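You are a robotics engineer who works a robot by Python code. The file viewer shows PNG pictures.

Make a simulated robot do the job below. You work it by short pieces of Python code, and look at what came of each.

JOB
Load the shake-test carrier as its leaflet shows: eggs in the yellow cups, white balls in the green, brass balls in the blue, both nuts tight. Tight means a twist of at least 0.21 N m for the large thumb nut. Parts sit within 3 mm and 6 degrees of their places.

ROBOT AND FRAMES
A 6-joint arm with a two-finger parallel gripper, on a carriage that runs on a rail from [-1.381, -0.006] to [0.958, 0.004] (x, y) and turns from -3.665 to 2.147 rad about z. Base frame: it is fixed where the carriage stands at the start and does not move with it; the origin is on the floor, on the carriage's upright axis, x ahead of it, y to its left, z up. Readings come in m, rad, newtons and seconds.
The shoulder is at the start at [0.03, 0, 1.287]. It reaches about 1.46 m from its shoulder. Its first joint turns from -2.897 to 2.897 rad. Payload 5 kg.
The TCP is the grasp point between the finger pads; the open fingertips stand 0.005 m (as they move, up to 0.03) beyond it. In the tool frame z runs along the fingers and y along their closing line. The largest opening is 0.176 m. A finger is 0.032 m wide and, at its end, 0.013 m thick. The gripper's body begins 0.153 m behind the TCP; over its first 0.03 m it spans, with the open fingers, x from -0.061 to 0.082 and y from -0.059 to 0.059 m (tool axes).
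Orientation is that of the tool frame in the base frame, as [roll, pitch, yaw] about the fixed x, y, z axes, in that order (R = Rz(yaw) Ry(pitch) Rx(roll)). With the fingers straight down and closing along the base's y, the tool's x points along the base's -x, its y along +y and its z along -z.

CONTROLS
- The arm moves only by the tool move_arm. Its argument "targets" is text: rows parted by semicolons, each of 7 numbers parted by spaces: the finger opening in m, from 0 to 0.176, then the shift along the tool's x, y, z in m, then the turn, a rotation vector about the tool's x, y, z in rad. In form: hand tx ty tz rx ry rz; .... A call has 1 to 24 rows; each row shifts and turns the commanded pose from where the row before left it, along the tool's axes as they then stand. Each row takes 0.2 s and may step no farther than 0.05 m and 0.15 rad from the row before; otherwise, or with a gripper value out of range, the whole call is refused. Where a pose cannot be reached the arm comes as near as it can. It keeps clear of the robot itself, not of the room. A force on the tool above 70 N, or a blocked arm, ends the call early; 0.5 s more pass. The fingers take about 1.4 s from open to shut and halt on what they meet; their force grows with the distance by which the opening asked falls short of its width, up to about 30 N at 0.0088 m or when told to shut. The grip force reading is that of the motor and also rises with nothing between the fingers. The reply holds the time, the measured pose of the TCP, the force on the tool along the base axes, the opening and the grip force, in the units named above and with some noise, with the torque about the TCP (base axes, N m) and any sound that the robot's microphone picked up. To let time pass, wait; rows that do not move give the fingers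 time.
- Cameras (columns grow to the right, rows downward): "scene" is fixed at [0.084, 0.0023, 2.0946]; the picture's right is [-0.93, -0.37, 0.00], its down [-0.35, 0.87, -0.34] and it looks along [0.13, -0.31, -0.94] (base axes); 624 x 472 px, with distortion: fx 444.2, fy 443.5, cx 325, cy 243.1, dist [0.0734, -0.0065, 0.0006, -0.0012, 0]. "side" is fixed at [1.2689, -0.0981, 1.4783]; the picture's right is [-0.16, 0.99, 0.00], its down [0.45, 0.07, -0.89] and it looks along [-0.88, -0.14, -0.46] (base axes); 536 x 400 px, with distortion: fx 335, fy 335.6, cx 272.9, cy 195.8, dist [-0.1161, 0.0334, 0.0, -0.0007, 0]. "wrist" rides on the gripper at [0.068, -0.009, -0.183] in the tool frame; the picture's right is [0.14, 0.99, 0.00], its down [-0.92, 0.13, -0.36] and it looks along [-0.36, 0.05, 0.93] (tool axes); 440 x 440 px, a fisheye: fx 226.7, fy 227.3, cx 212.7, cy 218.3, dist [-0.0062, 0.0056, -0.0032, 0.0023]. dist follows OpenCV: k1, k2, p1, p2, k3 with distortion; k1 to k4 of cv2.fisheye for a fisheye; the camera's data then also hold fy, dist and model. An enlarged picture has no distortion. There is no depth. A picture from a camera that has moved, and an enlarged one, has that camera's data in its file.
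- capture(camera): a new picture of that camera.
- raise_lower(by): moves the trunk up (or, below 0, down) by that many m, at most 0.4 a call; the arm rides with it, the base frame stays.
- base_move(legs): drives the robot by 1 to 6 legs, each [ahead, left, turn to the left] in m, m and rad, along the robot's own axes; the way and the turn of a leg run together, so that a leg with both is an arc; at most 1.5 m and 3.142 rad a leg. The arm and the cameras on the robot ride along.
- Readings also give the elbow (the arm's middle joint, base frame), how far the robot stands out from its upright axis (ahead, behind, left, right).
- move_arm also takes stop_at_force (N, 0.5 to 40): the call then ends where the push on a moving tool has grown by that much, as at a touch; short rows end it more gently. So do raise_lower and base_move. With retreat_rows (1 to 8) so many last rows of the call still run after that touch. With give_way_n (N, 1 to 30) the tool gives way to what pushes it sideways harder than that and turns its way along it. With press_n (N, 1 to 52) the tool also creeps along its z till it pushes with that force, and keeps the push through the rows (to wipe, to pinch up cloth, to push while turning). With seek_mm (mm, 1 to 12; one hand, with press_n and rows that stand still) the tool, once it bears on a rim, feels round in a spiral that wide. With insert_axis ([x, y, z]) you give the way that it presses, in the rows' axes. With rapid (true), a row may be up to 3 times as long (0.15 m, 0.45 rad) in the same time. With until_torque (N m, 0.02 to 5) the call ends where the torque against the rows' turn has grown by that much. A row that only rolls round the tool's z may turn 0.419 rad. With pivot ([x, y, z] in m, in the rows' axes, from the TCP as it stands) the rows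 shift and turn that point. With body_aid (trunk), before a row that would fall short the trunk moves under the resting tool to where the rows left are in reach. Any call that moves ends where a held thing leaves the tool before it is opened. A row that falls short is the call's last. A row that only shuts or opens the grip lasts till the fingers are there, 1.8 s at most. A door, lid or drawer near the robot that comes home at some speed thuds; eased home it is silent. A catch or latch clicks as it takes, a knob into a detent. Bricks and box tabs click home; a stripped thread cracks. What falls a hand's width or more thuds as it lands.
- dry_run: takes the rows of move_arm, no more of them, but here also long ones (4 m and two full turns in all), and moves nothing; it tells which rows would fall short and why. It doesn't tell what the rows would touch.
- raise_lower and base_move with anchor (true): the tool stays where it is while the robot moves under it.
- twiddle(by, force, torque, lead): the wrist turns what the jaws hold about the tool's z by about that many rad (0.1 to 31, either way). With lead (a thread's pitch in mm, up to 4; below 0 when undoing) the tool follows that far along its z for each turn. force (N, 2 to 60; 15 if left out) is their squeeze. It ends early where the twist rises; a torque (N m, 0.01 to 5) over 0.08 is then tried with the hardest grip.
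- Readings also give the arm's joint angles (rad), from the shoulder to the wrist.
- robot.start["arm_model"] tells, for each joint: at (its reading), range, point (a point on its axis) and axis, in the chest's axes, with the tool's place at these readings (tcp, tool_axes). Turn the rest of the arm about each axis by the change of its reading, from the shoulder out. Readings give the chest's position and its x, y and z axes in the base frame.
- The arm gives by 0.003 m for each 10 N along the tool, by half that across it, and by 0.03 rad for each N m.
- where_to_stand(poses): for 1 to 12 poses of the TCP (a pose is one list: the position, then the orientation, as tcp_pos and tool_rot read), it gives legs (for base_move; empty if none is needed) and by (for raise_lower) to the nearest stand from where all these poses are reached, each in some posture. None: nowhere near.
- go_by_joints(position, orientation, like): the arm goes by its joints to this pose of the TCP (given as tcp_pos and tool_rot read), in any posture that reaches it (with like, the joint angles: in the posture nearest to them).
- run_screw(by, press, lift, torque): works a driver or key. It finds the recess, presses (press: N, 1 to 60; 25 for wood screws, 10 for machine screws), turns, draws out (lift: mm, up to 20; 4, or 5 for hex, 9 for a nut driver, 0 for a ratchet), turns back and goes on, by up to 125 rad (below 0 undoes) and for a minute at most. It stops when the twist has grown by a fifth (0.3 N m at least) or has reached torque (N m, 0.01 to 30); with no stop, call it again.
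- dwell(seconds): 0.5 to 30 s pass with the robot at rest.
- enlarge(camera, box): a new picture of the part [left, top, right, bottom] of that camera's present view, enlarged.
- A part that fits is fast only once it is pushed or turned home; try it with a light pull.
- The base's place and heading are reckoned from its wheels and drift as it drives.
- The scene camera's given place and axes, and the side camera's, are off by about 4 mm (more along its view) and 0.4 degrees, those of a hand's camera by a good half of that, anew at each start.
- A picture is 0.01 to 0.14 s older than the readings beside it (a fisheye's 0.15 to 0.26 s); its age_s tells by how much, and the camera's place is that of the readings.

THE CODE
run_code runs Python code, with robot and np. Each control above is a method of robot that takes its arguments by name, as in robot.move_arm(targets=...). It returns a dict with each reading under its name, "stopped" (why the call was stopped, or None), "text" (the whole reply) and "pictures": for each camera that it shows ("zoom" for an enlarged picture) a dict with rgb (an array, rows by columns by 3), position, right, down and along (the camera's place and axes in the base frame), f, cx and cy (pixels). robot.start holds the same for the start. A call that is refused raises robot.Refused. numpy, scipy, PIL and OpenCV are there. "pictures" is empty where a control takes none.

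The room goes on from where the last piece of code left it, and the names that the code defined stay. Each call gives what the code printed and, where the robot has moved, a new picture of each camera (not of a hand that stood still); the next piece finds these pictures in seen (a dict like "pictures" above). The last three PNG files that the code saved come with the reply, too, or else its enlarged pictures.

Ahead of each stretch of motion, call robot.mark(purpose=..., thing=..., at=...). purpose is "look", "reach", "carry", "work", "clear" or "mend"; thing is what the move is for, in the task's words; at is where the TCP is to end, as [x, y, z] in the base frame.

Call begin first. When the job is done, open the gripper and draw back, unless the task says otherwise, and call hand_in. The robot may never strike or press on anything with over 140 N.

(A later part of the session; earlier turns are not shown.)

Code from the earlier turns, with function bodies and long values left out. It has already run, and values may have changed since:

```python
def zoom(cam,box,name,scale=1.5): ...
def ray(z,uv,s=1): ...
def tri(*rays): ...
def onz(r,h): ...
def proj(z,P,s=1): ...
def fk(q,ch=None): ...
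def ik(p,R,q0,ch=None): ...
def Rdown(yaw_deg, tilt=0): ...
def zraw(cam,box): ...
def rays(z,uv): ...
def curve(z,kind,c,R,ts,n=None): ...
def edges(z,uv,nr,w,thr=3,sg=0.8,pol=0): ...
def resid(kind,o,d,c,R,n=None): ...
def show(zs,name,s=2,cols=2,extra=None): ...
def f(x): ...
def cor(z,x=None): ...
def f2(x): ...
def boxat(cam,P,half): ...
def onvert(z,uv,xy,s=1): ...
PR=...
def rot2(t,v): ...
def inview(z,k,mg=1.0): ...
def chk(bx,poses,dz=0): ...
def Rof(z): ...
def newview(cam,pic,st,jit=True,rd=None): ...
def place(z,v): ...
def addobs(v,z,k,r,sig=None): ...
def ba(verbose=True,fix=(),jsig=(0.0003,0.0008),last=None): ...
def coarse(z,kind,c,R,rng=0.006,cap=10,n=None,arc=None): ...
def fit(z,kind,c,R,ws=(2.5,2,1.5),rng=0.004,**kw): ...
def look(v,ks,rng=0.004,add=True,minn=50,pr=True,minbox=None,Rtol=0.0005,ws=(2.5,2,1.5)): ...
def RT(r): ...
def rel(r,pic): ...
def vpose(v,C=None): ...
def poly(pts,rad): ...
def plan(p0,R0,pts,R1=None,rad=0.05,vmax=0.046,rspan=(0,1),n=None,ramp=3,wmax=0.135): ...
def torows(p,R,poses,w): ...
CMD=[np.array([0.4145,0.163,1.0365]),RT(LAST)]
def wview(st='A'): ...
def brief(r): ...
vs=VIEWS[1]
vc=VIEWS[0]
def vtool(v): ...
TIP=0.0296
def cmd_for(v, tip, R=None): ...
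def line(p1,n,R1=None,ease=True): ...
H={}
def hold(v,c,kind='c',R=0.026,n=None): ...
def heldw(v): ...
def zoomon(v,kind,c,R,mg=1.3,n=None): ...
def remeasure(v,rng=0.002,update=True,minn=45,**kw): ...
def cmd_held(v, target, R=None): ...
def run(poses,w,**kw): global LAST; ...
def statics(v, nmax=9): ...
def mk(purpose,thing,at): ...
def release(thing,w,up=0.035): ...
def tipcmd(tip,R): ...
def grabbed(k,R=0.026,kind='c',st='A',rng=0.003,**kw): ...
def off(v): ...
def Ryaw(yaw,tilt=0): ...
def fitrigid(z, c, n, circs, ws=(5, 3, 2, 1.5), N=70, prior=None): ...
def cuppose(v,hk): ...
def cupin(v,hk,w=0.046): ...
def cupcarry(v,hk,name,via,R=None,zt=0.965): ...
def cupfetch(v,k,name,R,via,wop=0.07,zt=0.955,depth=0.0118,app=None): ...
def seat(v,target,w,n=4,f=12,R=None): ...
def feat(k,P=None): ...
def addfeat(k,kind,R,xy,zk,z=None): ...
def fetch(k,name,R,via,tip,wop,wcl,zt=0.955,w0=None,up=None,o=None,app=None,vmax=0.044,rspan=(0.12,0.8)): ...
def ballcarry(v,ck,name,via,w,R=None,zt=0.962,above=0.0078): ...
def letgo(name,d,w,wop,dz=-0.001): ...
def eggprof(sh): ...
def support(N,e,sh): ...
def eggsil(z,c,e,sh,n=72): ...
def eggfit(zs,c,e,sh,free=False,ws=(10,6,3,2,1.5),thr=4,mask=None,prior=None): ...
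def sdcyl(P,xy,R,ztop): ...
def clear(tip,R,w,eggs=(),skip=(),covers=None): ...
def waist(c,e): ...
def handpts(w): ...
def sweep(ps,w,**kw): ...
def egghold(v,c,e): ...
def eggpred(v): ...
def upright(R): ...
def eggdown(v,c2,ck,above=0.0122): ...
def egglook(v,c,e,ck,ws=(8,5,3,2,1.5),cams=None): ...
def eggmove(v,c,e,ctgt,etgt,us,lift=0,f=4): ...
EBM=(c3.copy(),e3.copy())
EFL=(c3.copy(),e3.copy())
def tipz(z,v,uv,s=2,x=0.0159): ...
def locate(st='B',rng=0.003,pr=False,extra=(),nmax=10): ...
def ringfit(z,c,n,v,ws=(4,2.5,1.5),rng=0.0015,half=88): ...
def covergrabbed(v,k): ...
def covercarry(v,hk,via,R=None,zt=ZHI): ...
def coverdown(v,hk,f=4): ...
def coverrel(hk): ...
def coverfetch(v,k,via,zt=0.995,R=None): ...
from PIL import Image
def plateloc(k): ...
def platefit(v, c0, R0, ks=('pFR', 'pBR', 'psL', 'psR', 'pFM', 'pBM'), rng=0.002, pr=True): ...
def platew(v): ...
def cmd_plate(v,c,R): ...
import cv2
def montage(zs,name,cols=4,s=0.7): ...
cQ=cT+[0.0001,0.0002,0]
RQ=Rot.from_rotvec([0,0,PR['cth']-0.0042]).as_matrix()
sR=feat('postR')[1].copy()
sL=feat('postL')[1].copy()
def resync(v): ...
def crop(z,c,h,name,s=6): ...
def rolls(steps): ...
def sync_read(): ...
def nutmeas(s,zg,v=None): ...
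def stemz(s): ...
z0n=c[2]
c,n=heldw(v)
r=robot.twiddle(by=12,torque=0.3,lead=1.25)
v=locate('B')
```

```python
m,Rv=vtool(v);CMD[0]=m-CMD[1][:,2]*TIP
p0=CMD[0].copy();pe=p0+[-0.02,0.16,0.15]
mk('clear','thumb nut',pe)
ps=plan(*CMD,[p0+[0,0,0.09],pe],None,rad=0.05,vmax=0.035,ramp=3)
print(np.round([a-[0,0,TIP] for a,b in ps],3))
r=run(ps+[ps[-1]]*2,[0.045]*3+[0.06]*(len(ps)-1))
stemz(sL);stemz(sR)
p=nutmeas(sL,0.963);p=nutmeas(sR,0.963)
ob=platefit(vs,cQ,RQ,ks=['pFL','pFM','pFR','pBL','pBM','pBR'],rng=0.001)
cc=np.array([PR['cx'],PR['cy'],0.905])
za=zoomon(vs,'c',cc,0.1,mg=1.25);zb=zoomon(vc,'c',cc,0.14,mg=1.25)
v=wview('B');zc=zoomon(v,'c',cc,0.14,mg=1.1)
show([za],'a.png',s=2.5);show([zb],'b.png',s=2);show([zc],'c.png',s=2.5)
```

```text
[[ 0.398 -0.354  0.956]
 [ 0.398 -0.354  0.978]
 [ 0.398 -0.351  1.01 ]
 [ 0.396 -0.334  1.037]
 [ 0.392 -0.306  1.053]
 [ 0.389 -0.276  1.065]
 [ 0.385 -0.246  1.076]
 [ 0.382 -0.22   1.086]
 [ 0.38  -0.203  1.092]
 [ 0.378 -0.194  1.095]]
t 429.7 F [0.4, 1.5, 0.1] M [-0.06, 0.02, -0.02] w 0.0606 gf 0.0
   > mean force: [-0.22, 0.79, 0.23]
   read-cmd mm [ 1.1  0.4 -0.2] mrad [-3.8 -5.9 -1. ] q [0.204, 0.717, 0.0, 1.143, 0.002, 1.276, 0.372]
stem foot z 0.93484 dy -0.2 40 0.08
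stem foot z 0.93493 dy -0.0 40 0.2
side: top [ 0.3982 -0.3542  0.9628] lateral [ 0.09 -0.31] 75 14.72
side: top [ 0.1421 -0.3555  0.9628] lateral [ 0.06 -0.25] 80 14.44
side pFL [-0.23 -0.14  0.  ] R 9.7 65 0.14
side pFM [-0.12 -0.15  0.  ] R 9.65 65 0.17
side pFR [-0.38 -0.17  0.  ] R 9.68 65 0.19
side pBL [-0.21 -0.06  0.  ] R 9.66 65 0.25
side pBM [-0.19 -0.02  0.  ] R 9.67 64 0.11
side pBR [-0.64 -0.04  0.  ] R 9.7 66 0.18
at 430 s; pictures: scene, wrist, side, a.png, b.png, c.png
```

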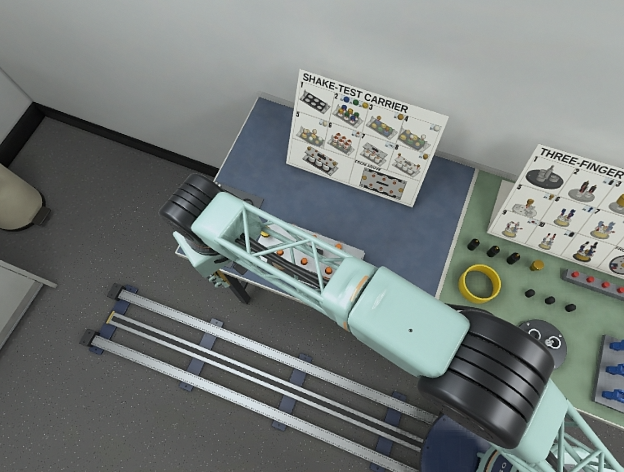

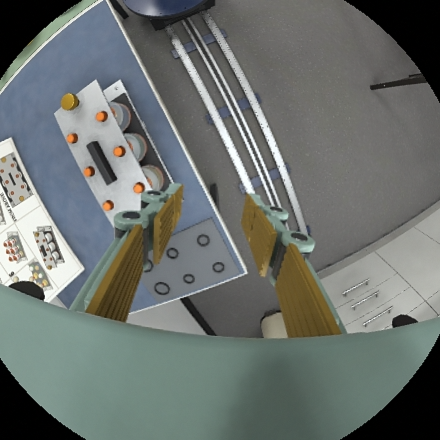

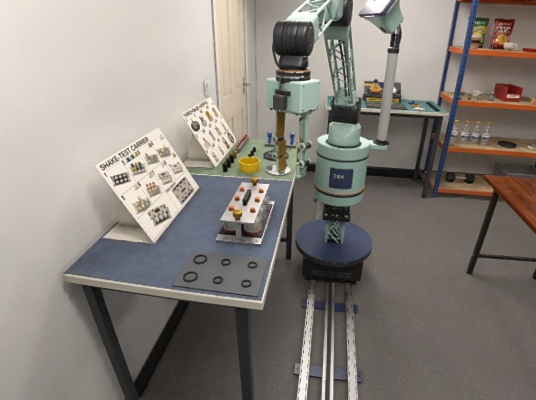

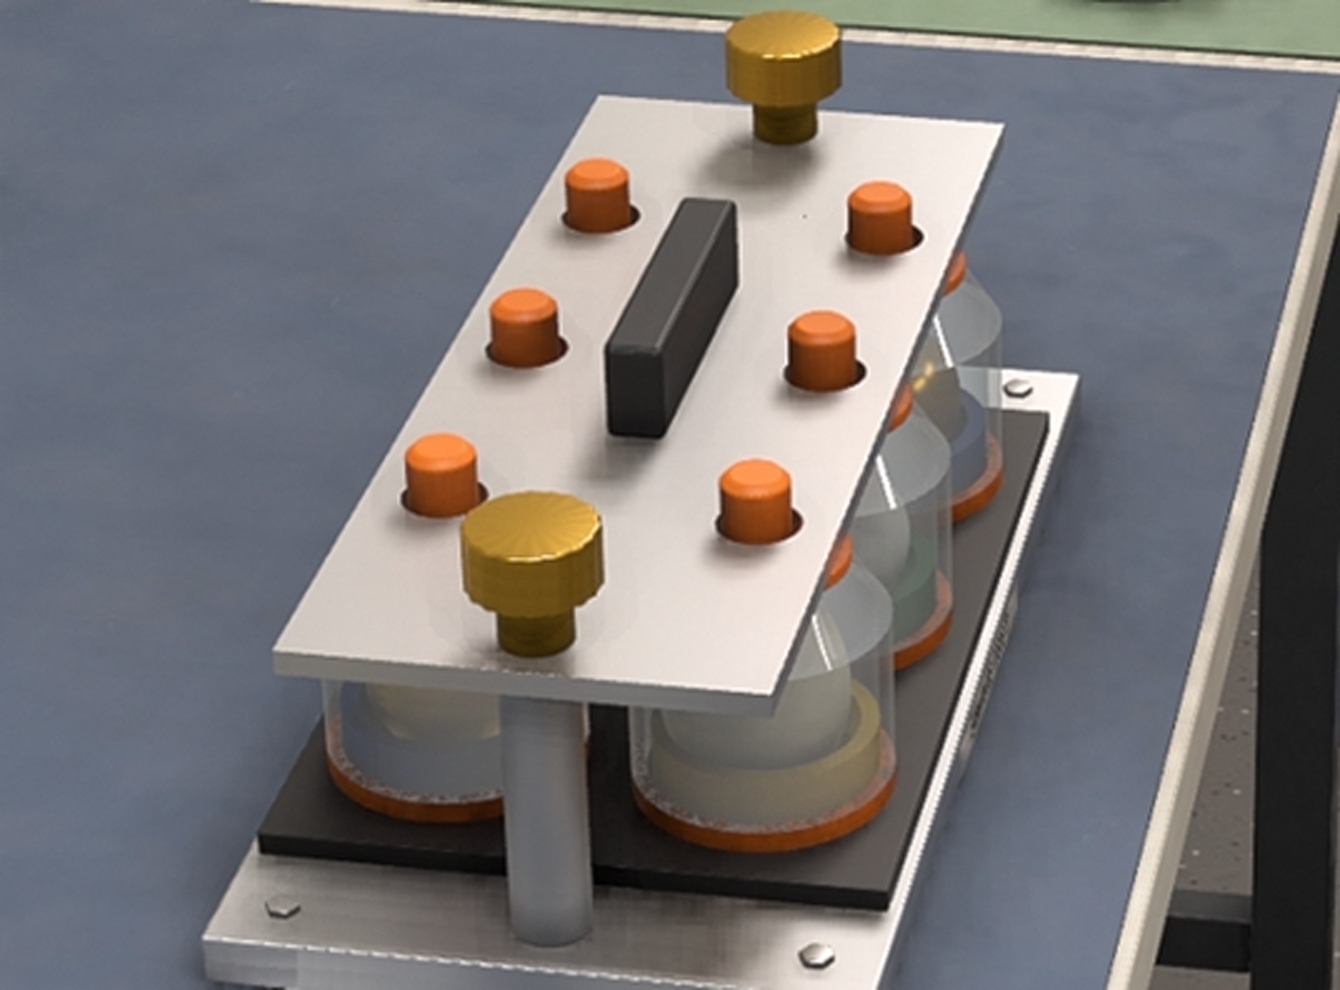

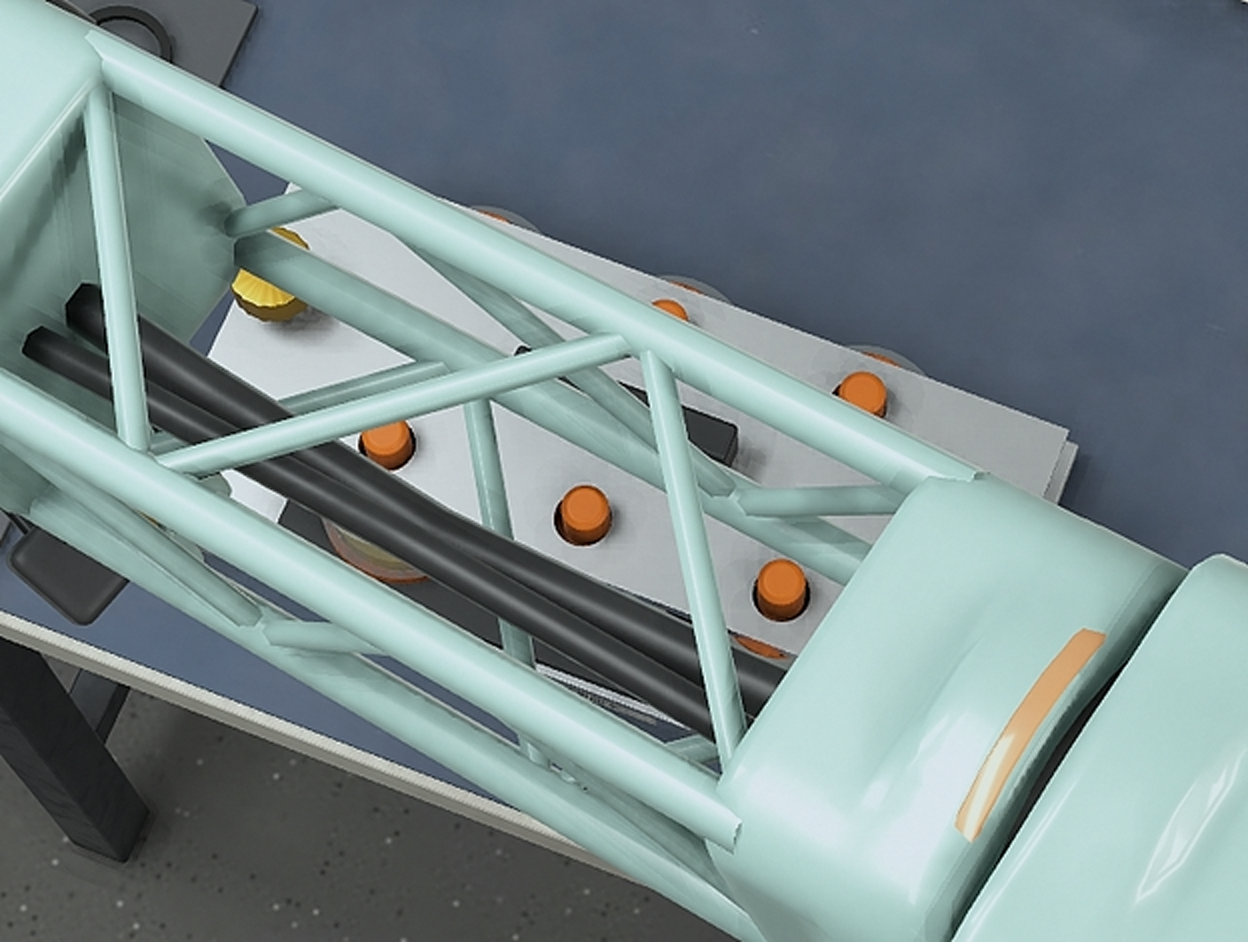

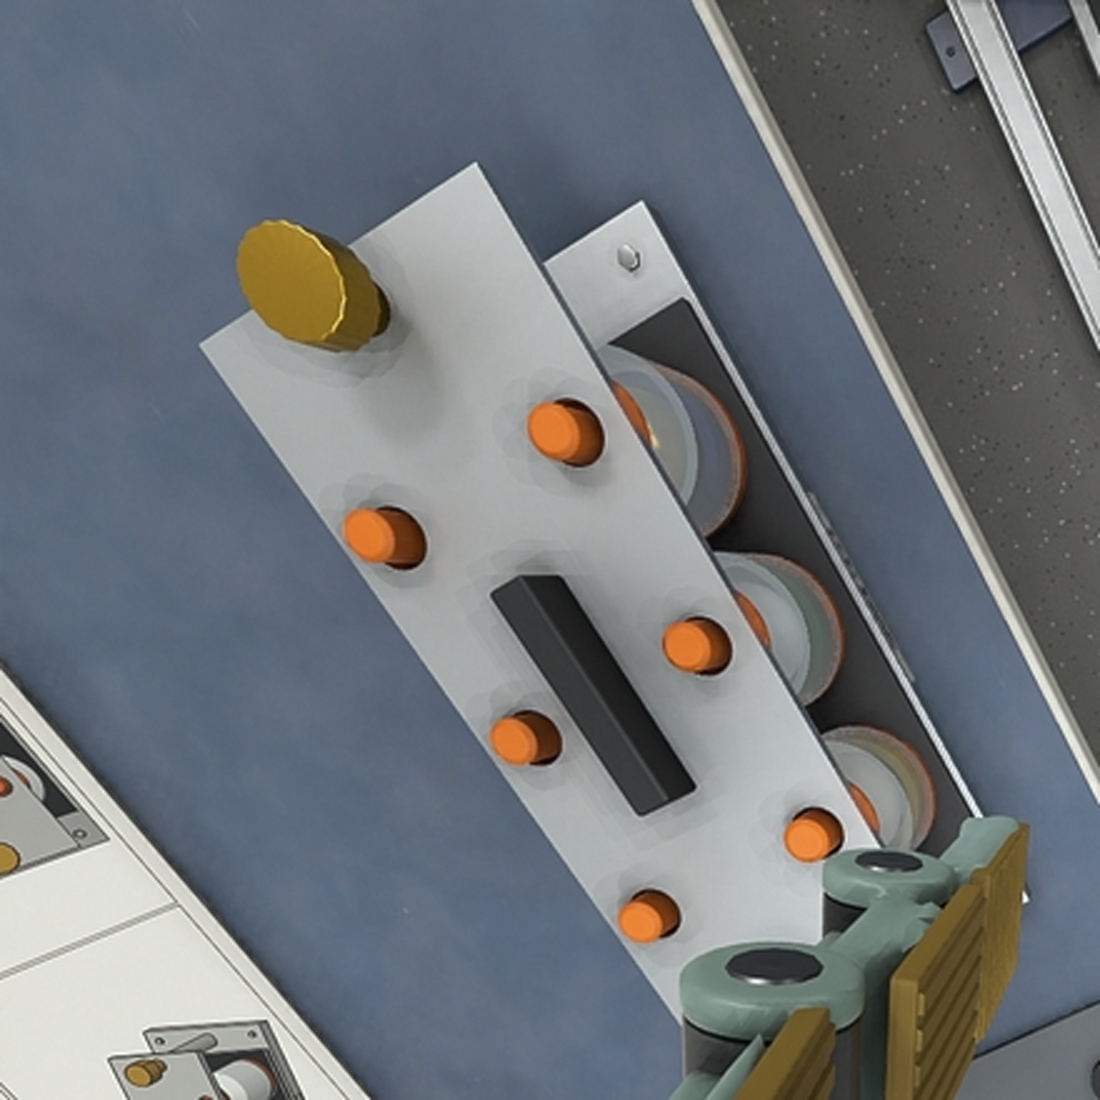

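```python
print(EFL,EBM)
z1=zraw('scene',[278,62,458,212]);show([place(z1,vc)],'a.png',s=2.5)
za=zoomon(vs,'c',np.array([0.342,-0.319,0.895]),0.03)
Image.fromarray(crop(za,[0.342,-0.319,0.895],90,'',6)).save('b.png')
```

```text
(array([ 0.3412, -0.3204,  0.8949]), array([-0.0106, -0.0646,  0.9979])) (array([ 0.2705, -0.3929,  0.8949]), array([ 0.0245, -0.0628,  0.9977]))
at 430 s; pictures: a.png, b.png
```

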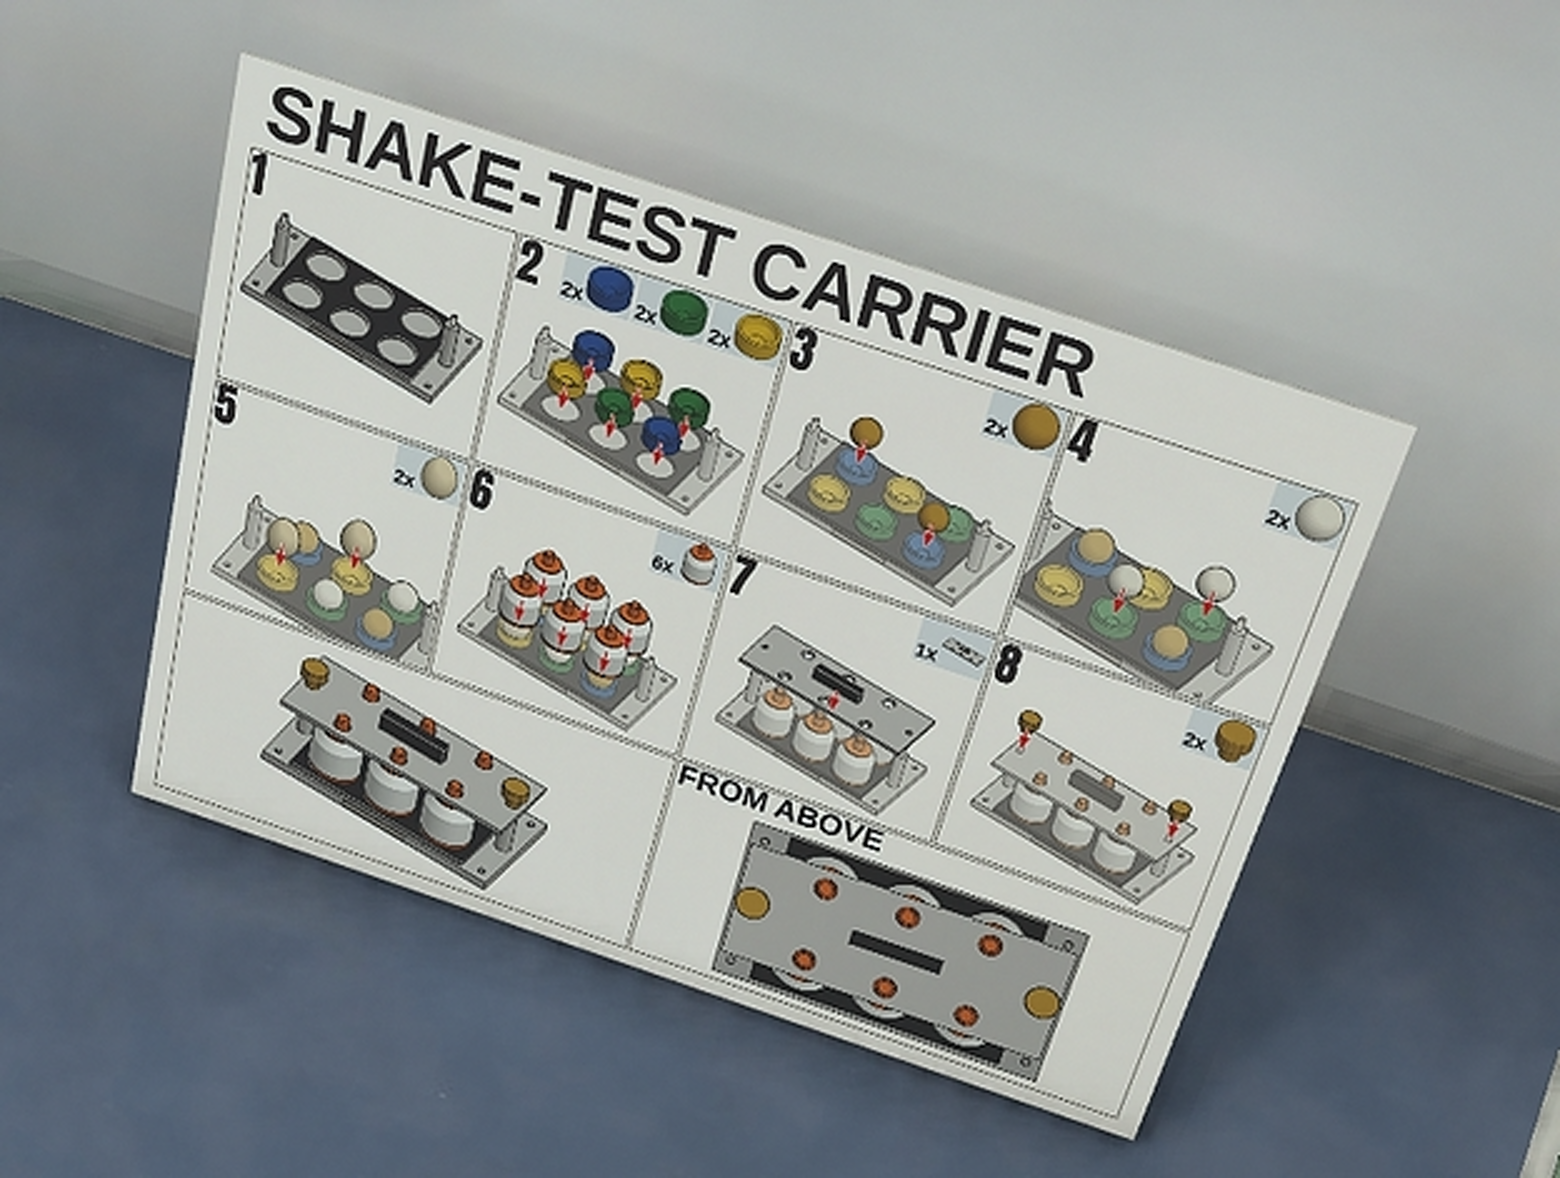

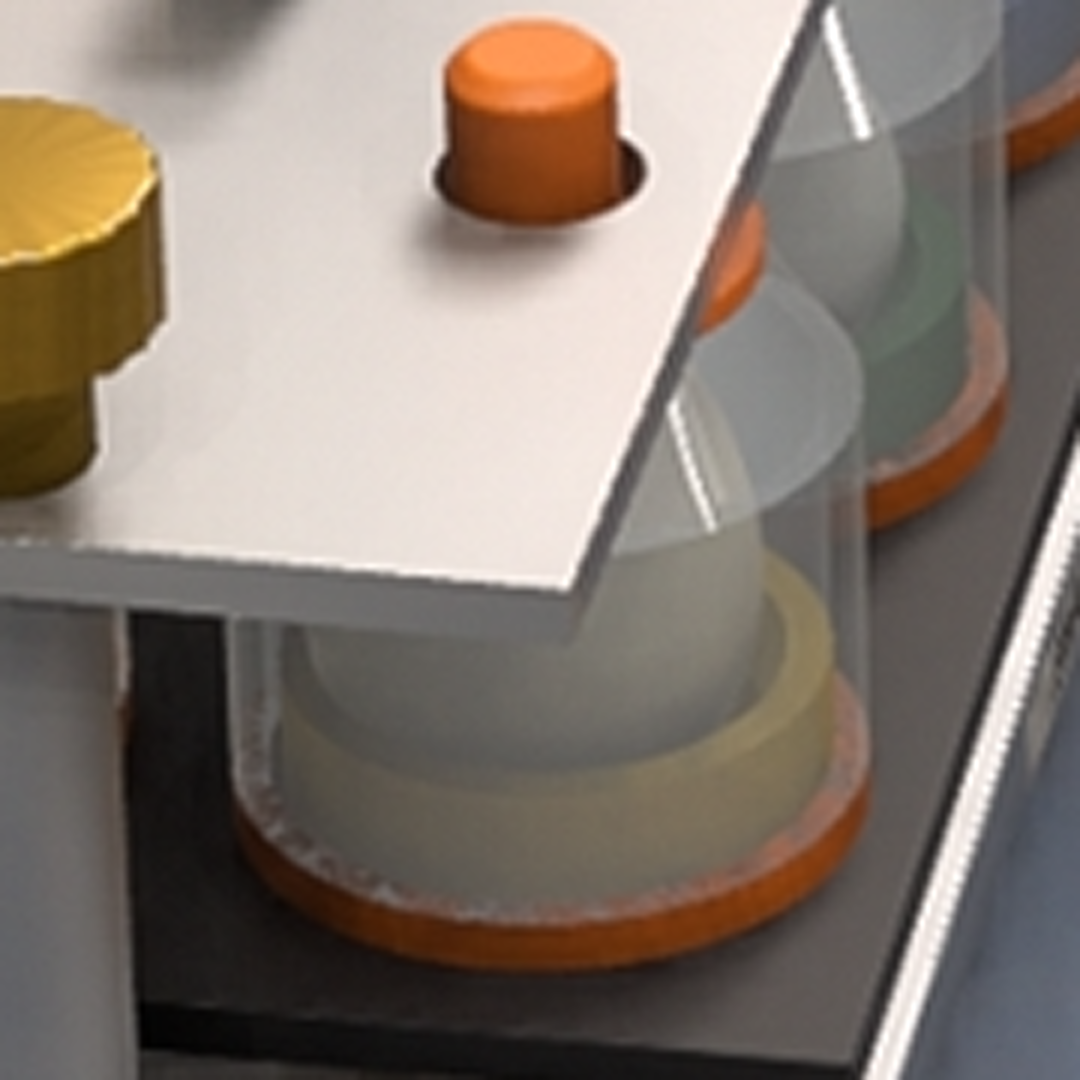

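```python
cand=[k for k,x in globals().items() if k.upper().startswith(('SH','ESH')) and isinstance(x,(np.ndarray,list,tuple)) and len(x)==3]
print([(k,globals()[k]) for k in cand])
shp=globals()[cand[0]]
uv,tg,N=eggsil(za,EFL[0],EFL[1],shp)
u=proj(za,np.array([0.342,-0.319,0.895]))[0];x0,y0=int(u[0]-90),int(u[1]-90)
im=crop(za,[0.342,-0.319,0.895],90,'',6).copy()
for a,b in uv[::2]: cv2.circle(im,(int((a-x0+.5)*6-.5),int((b-y0+.5)*6-.5)),2,(255,0,0),-1)
Image.fromarray(im).save('a.png')
```

```text
[('SH', array([0.0279, 0.0216, 0.1001])), ('sh', array([0.0279, 0.0216, 0.096 ]))]
at 430 s; pictures: a.png
```

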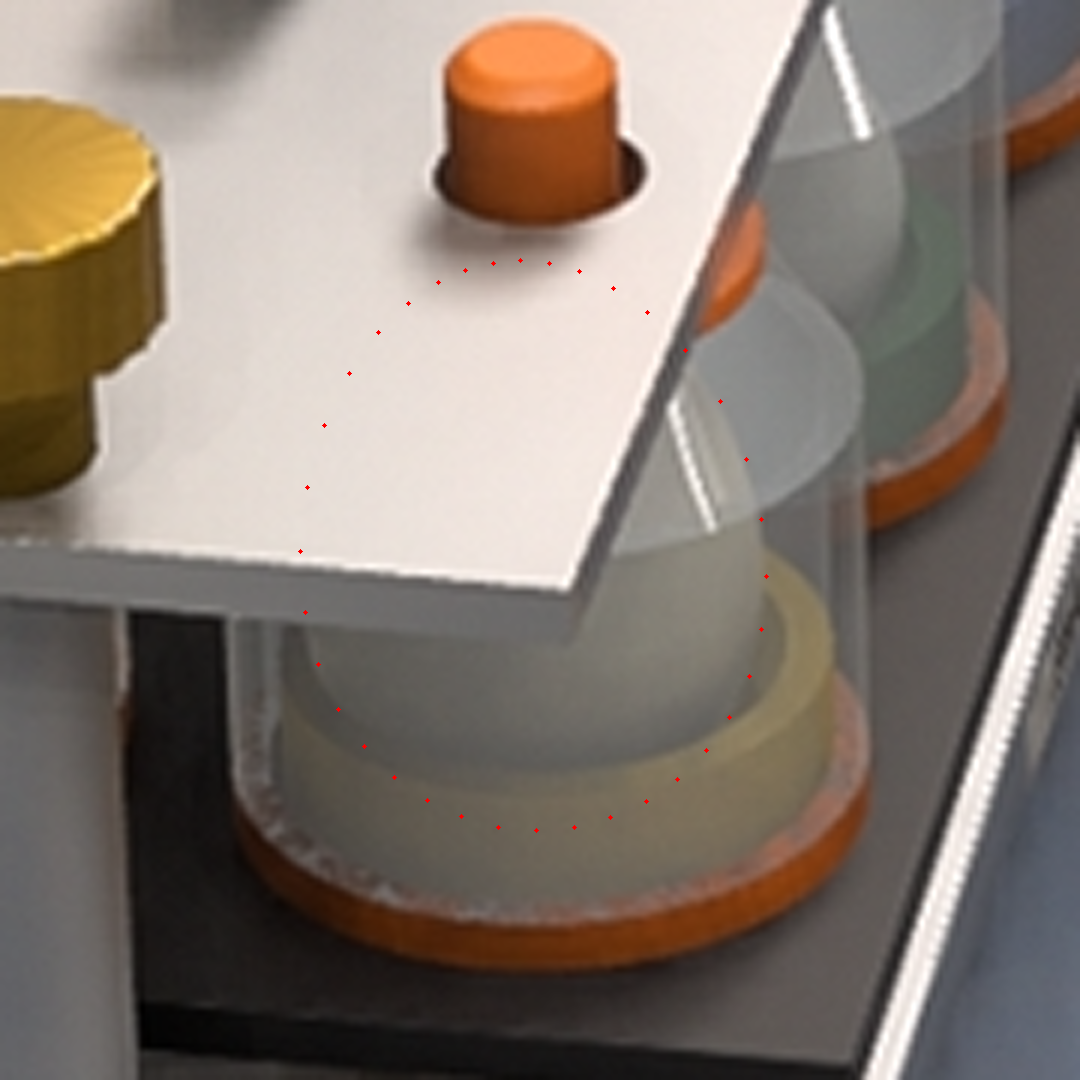

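Request:
hand_in()

```text
Handed in.
```

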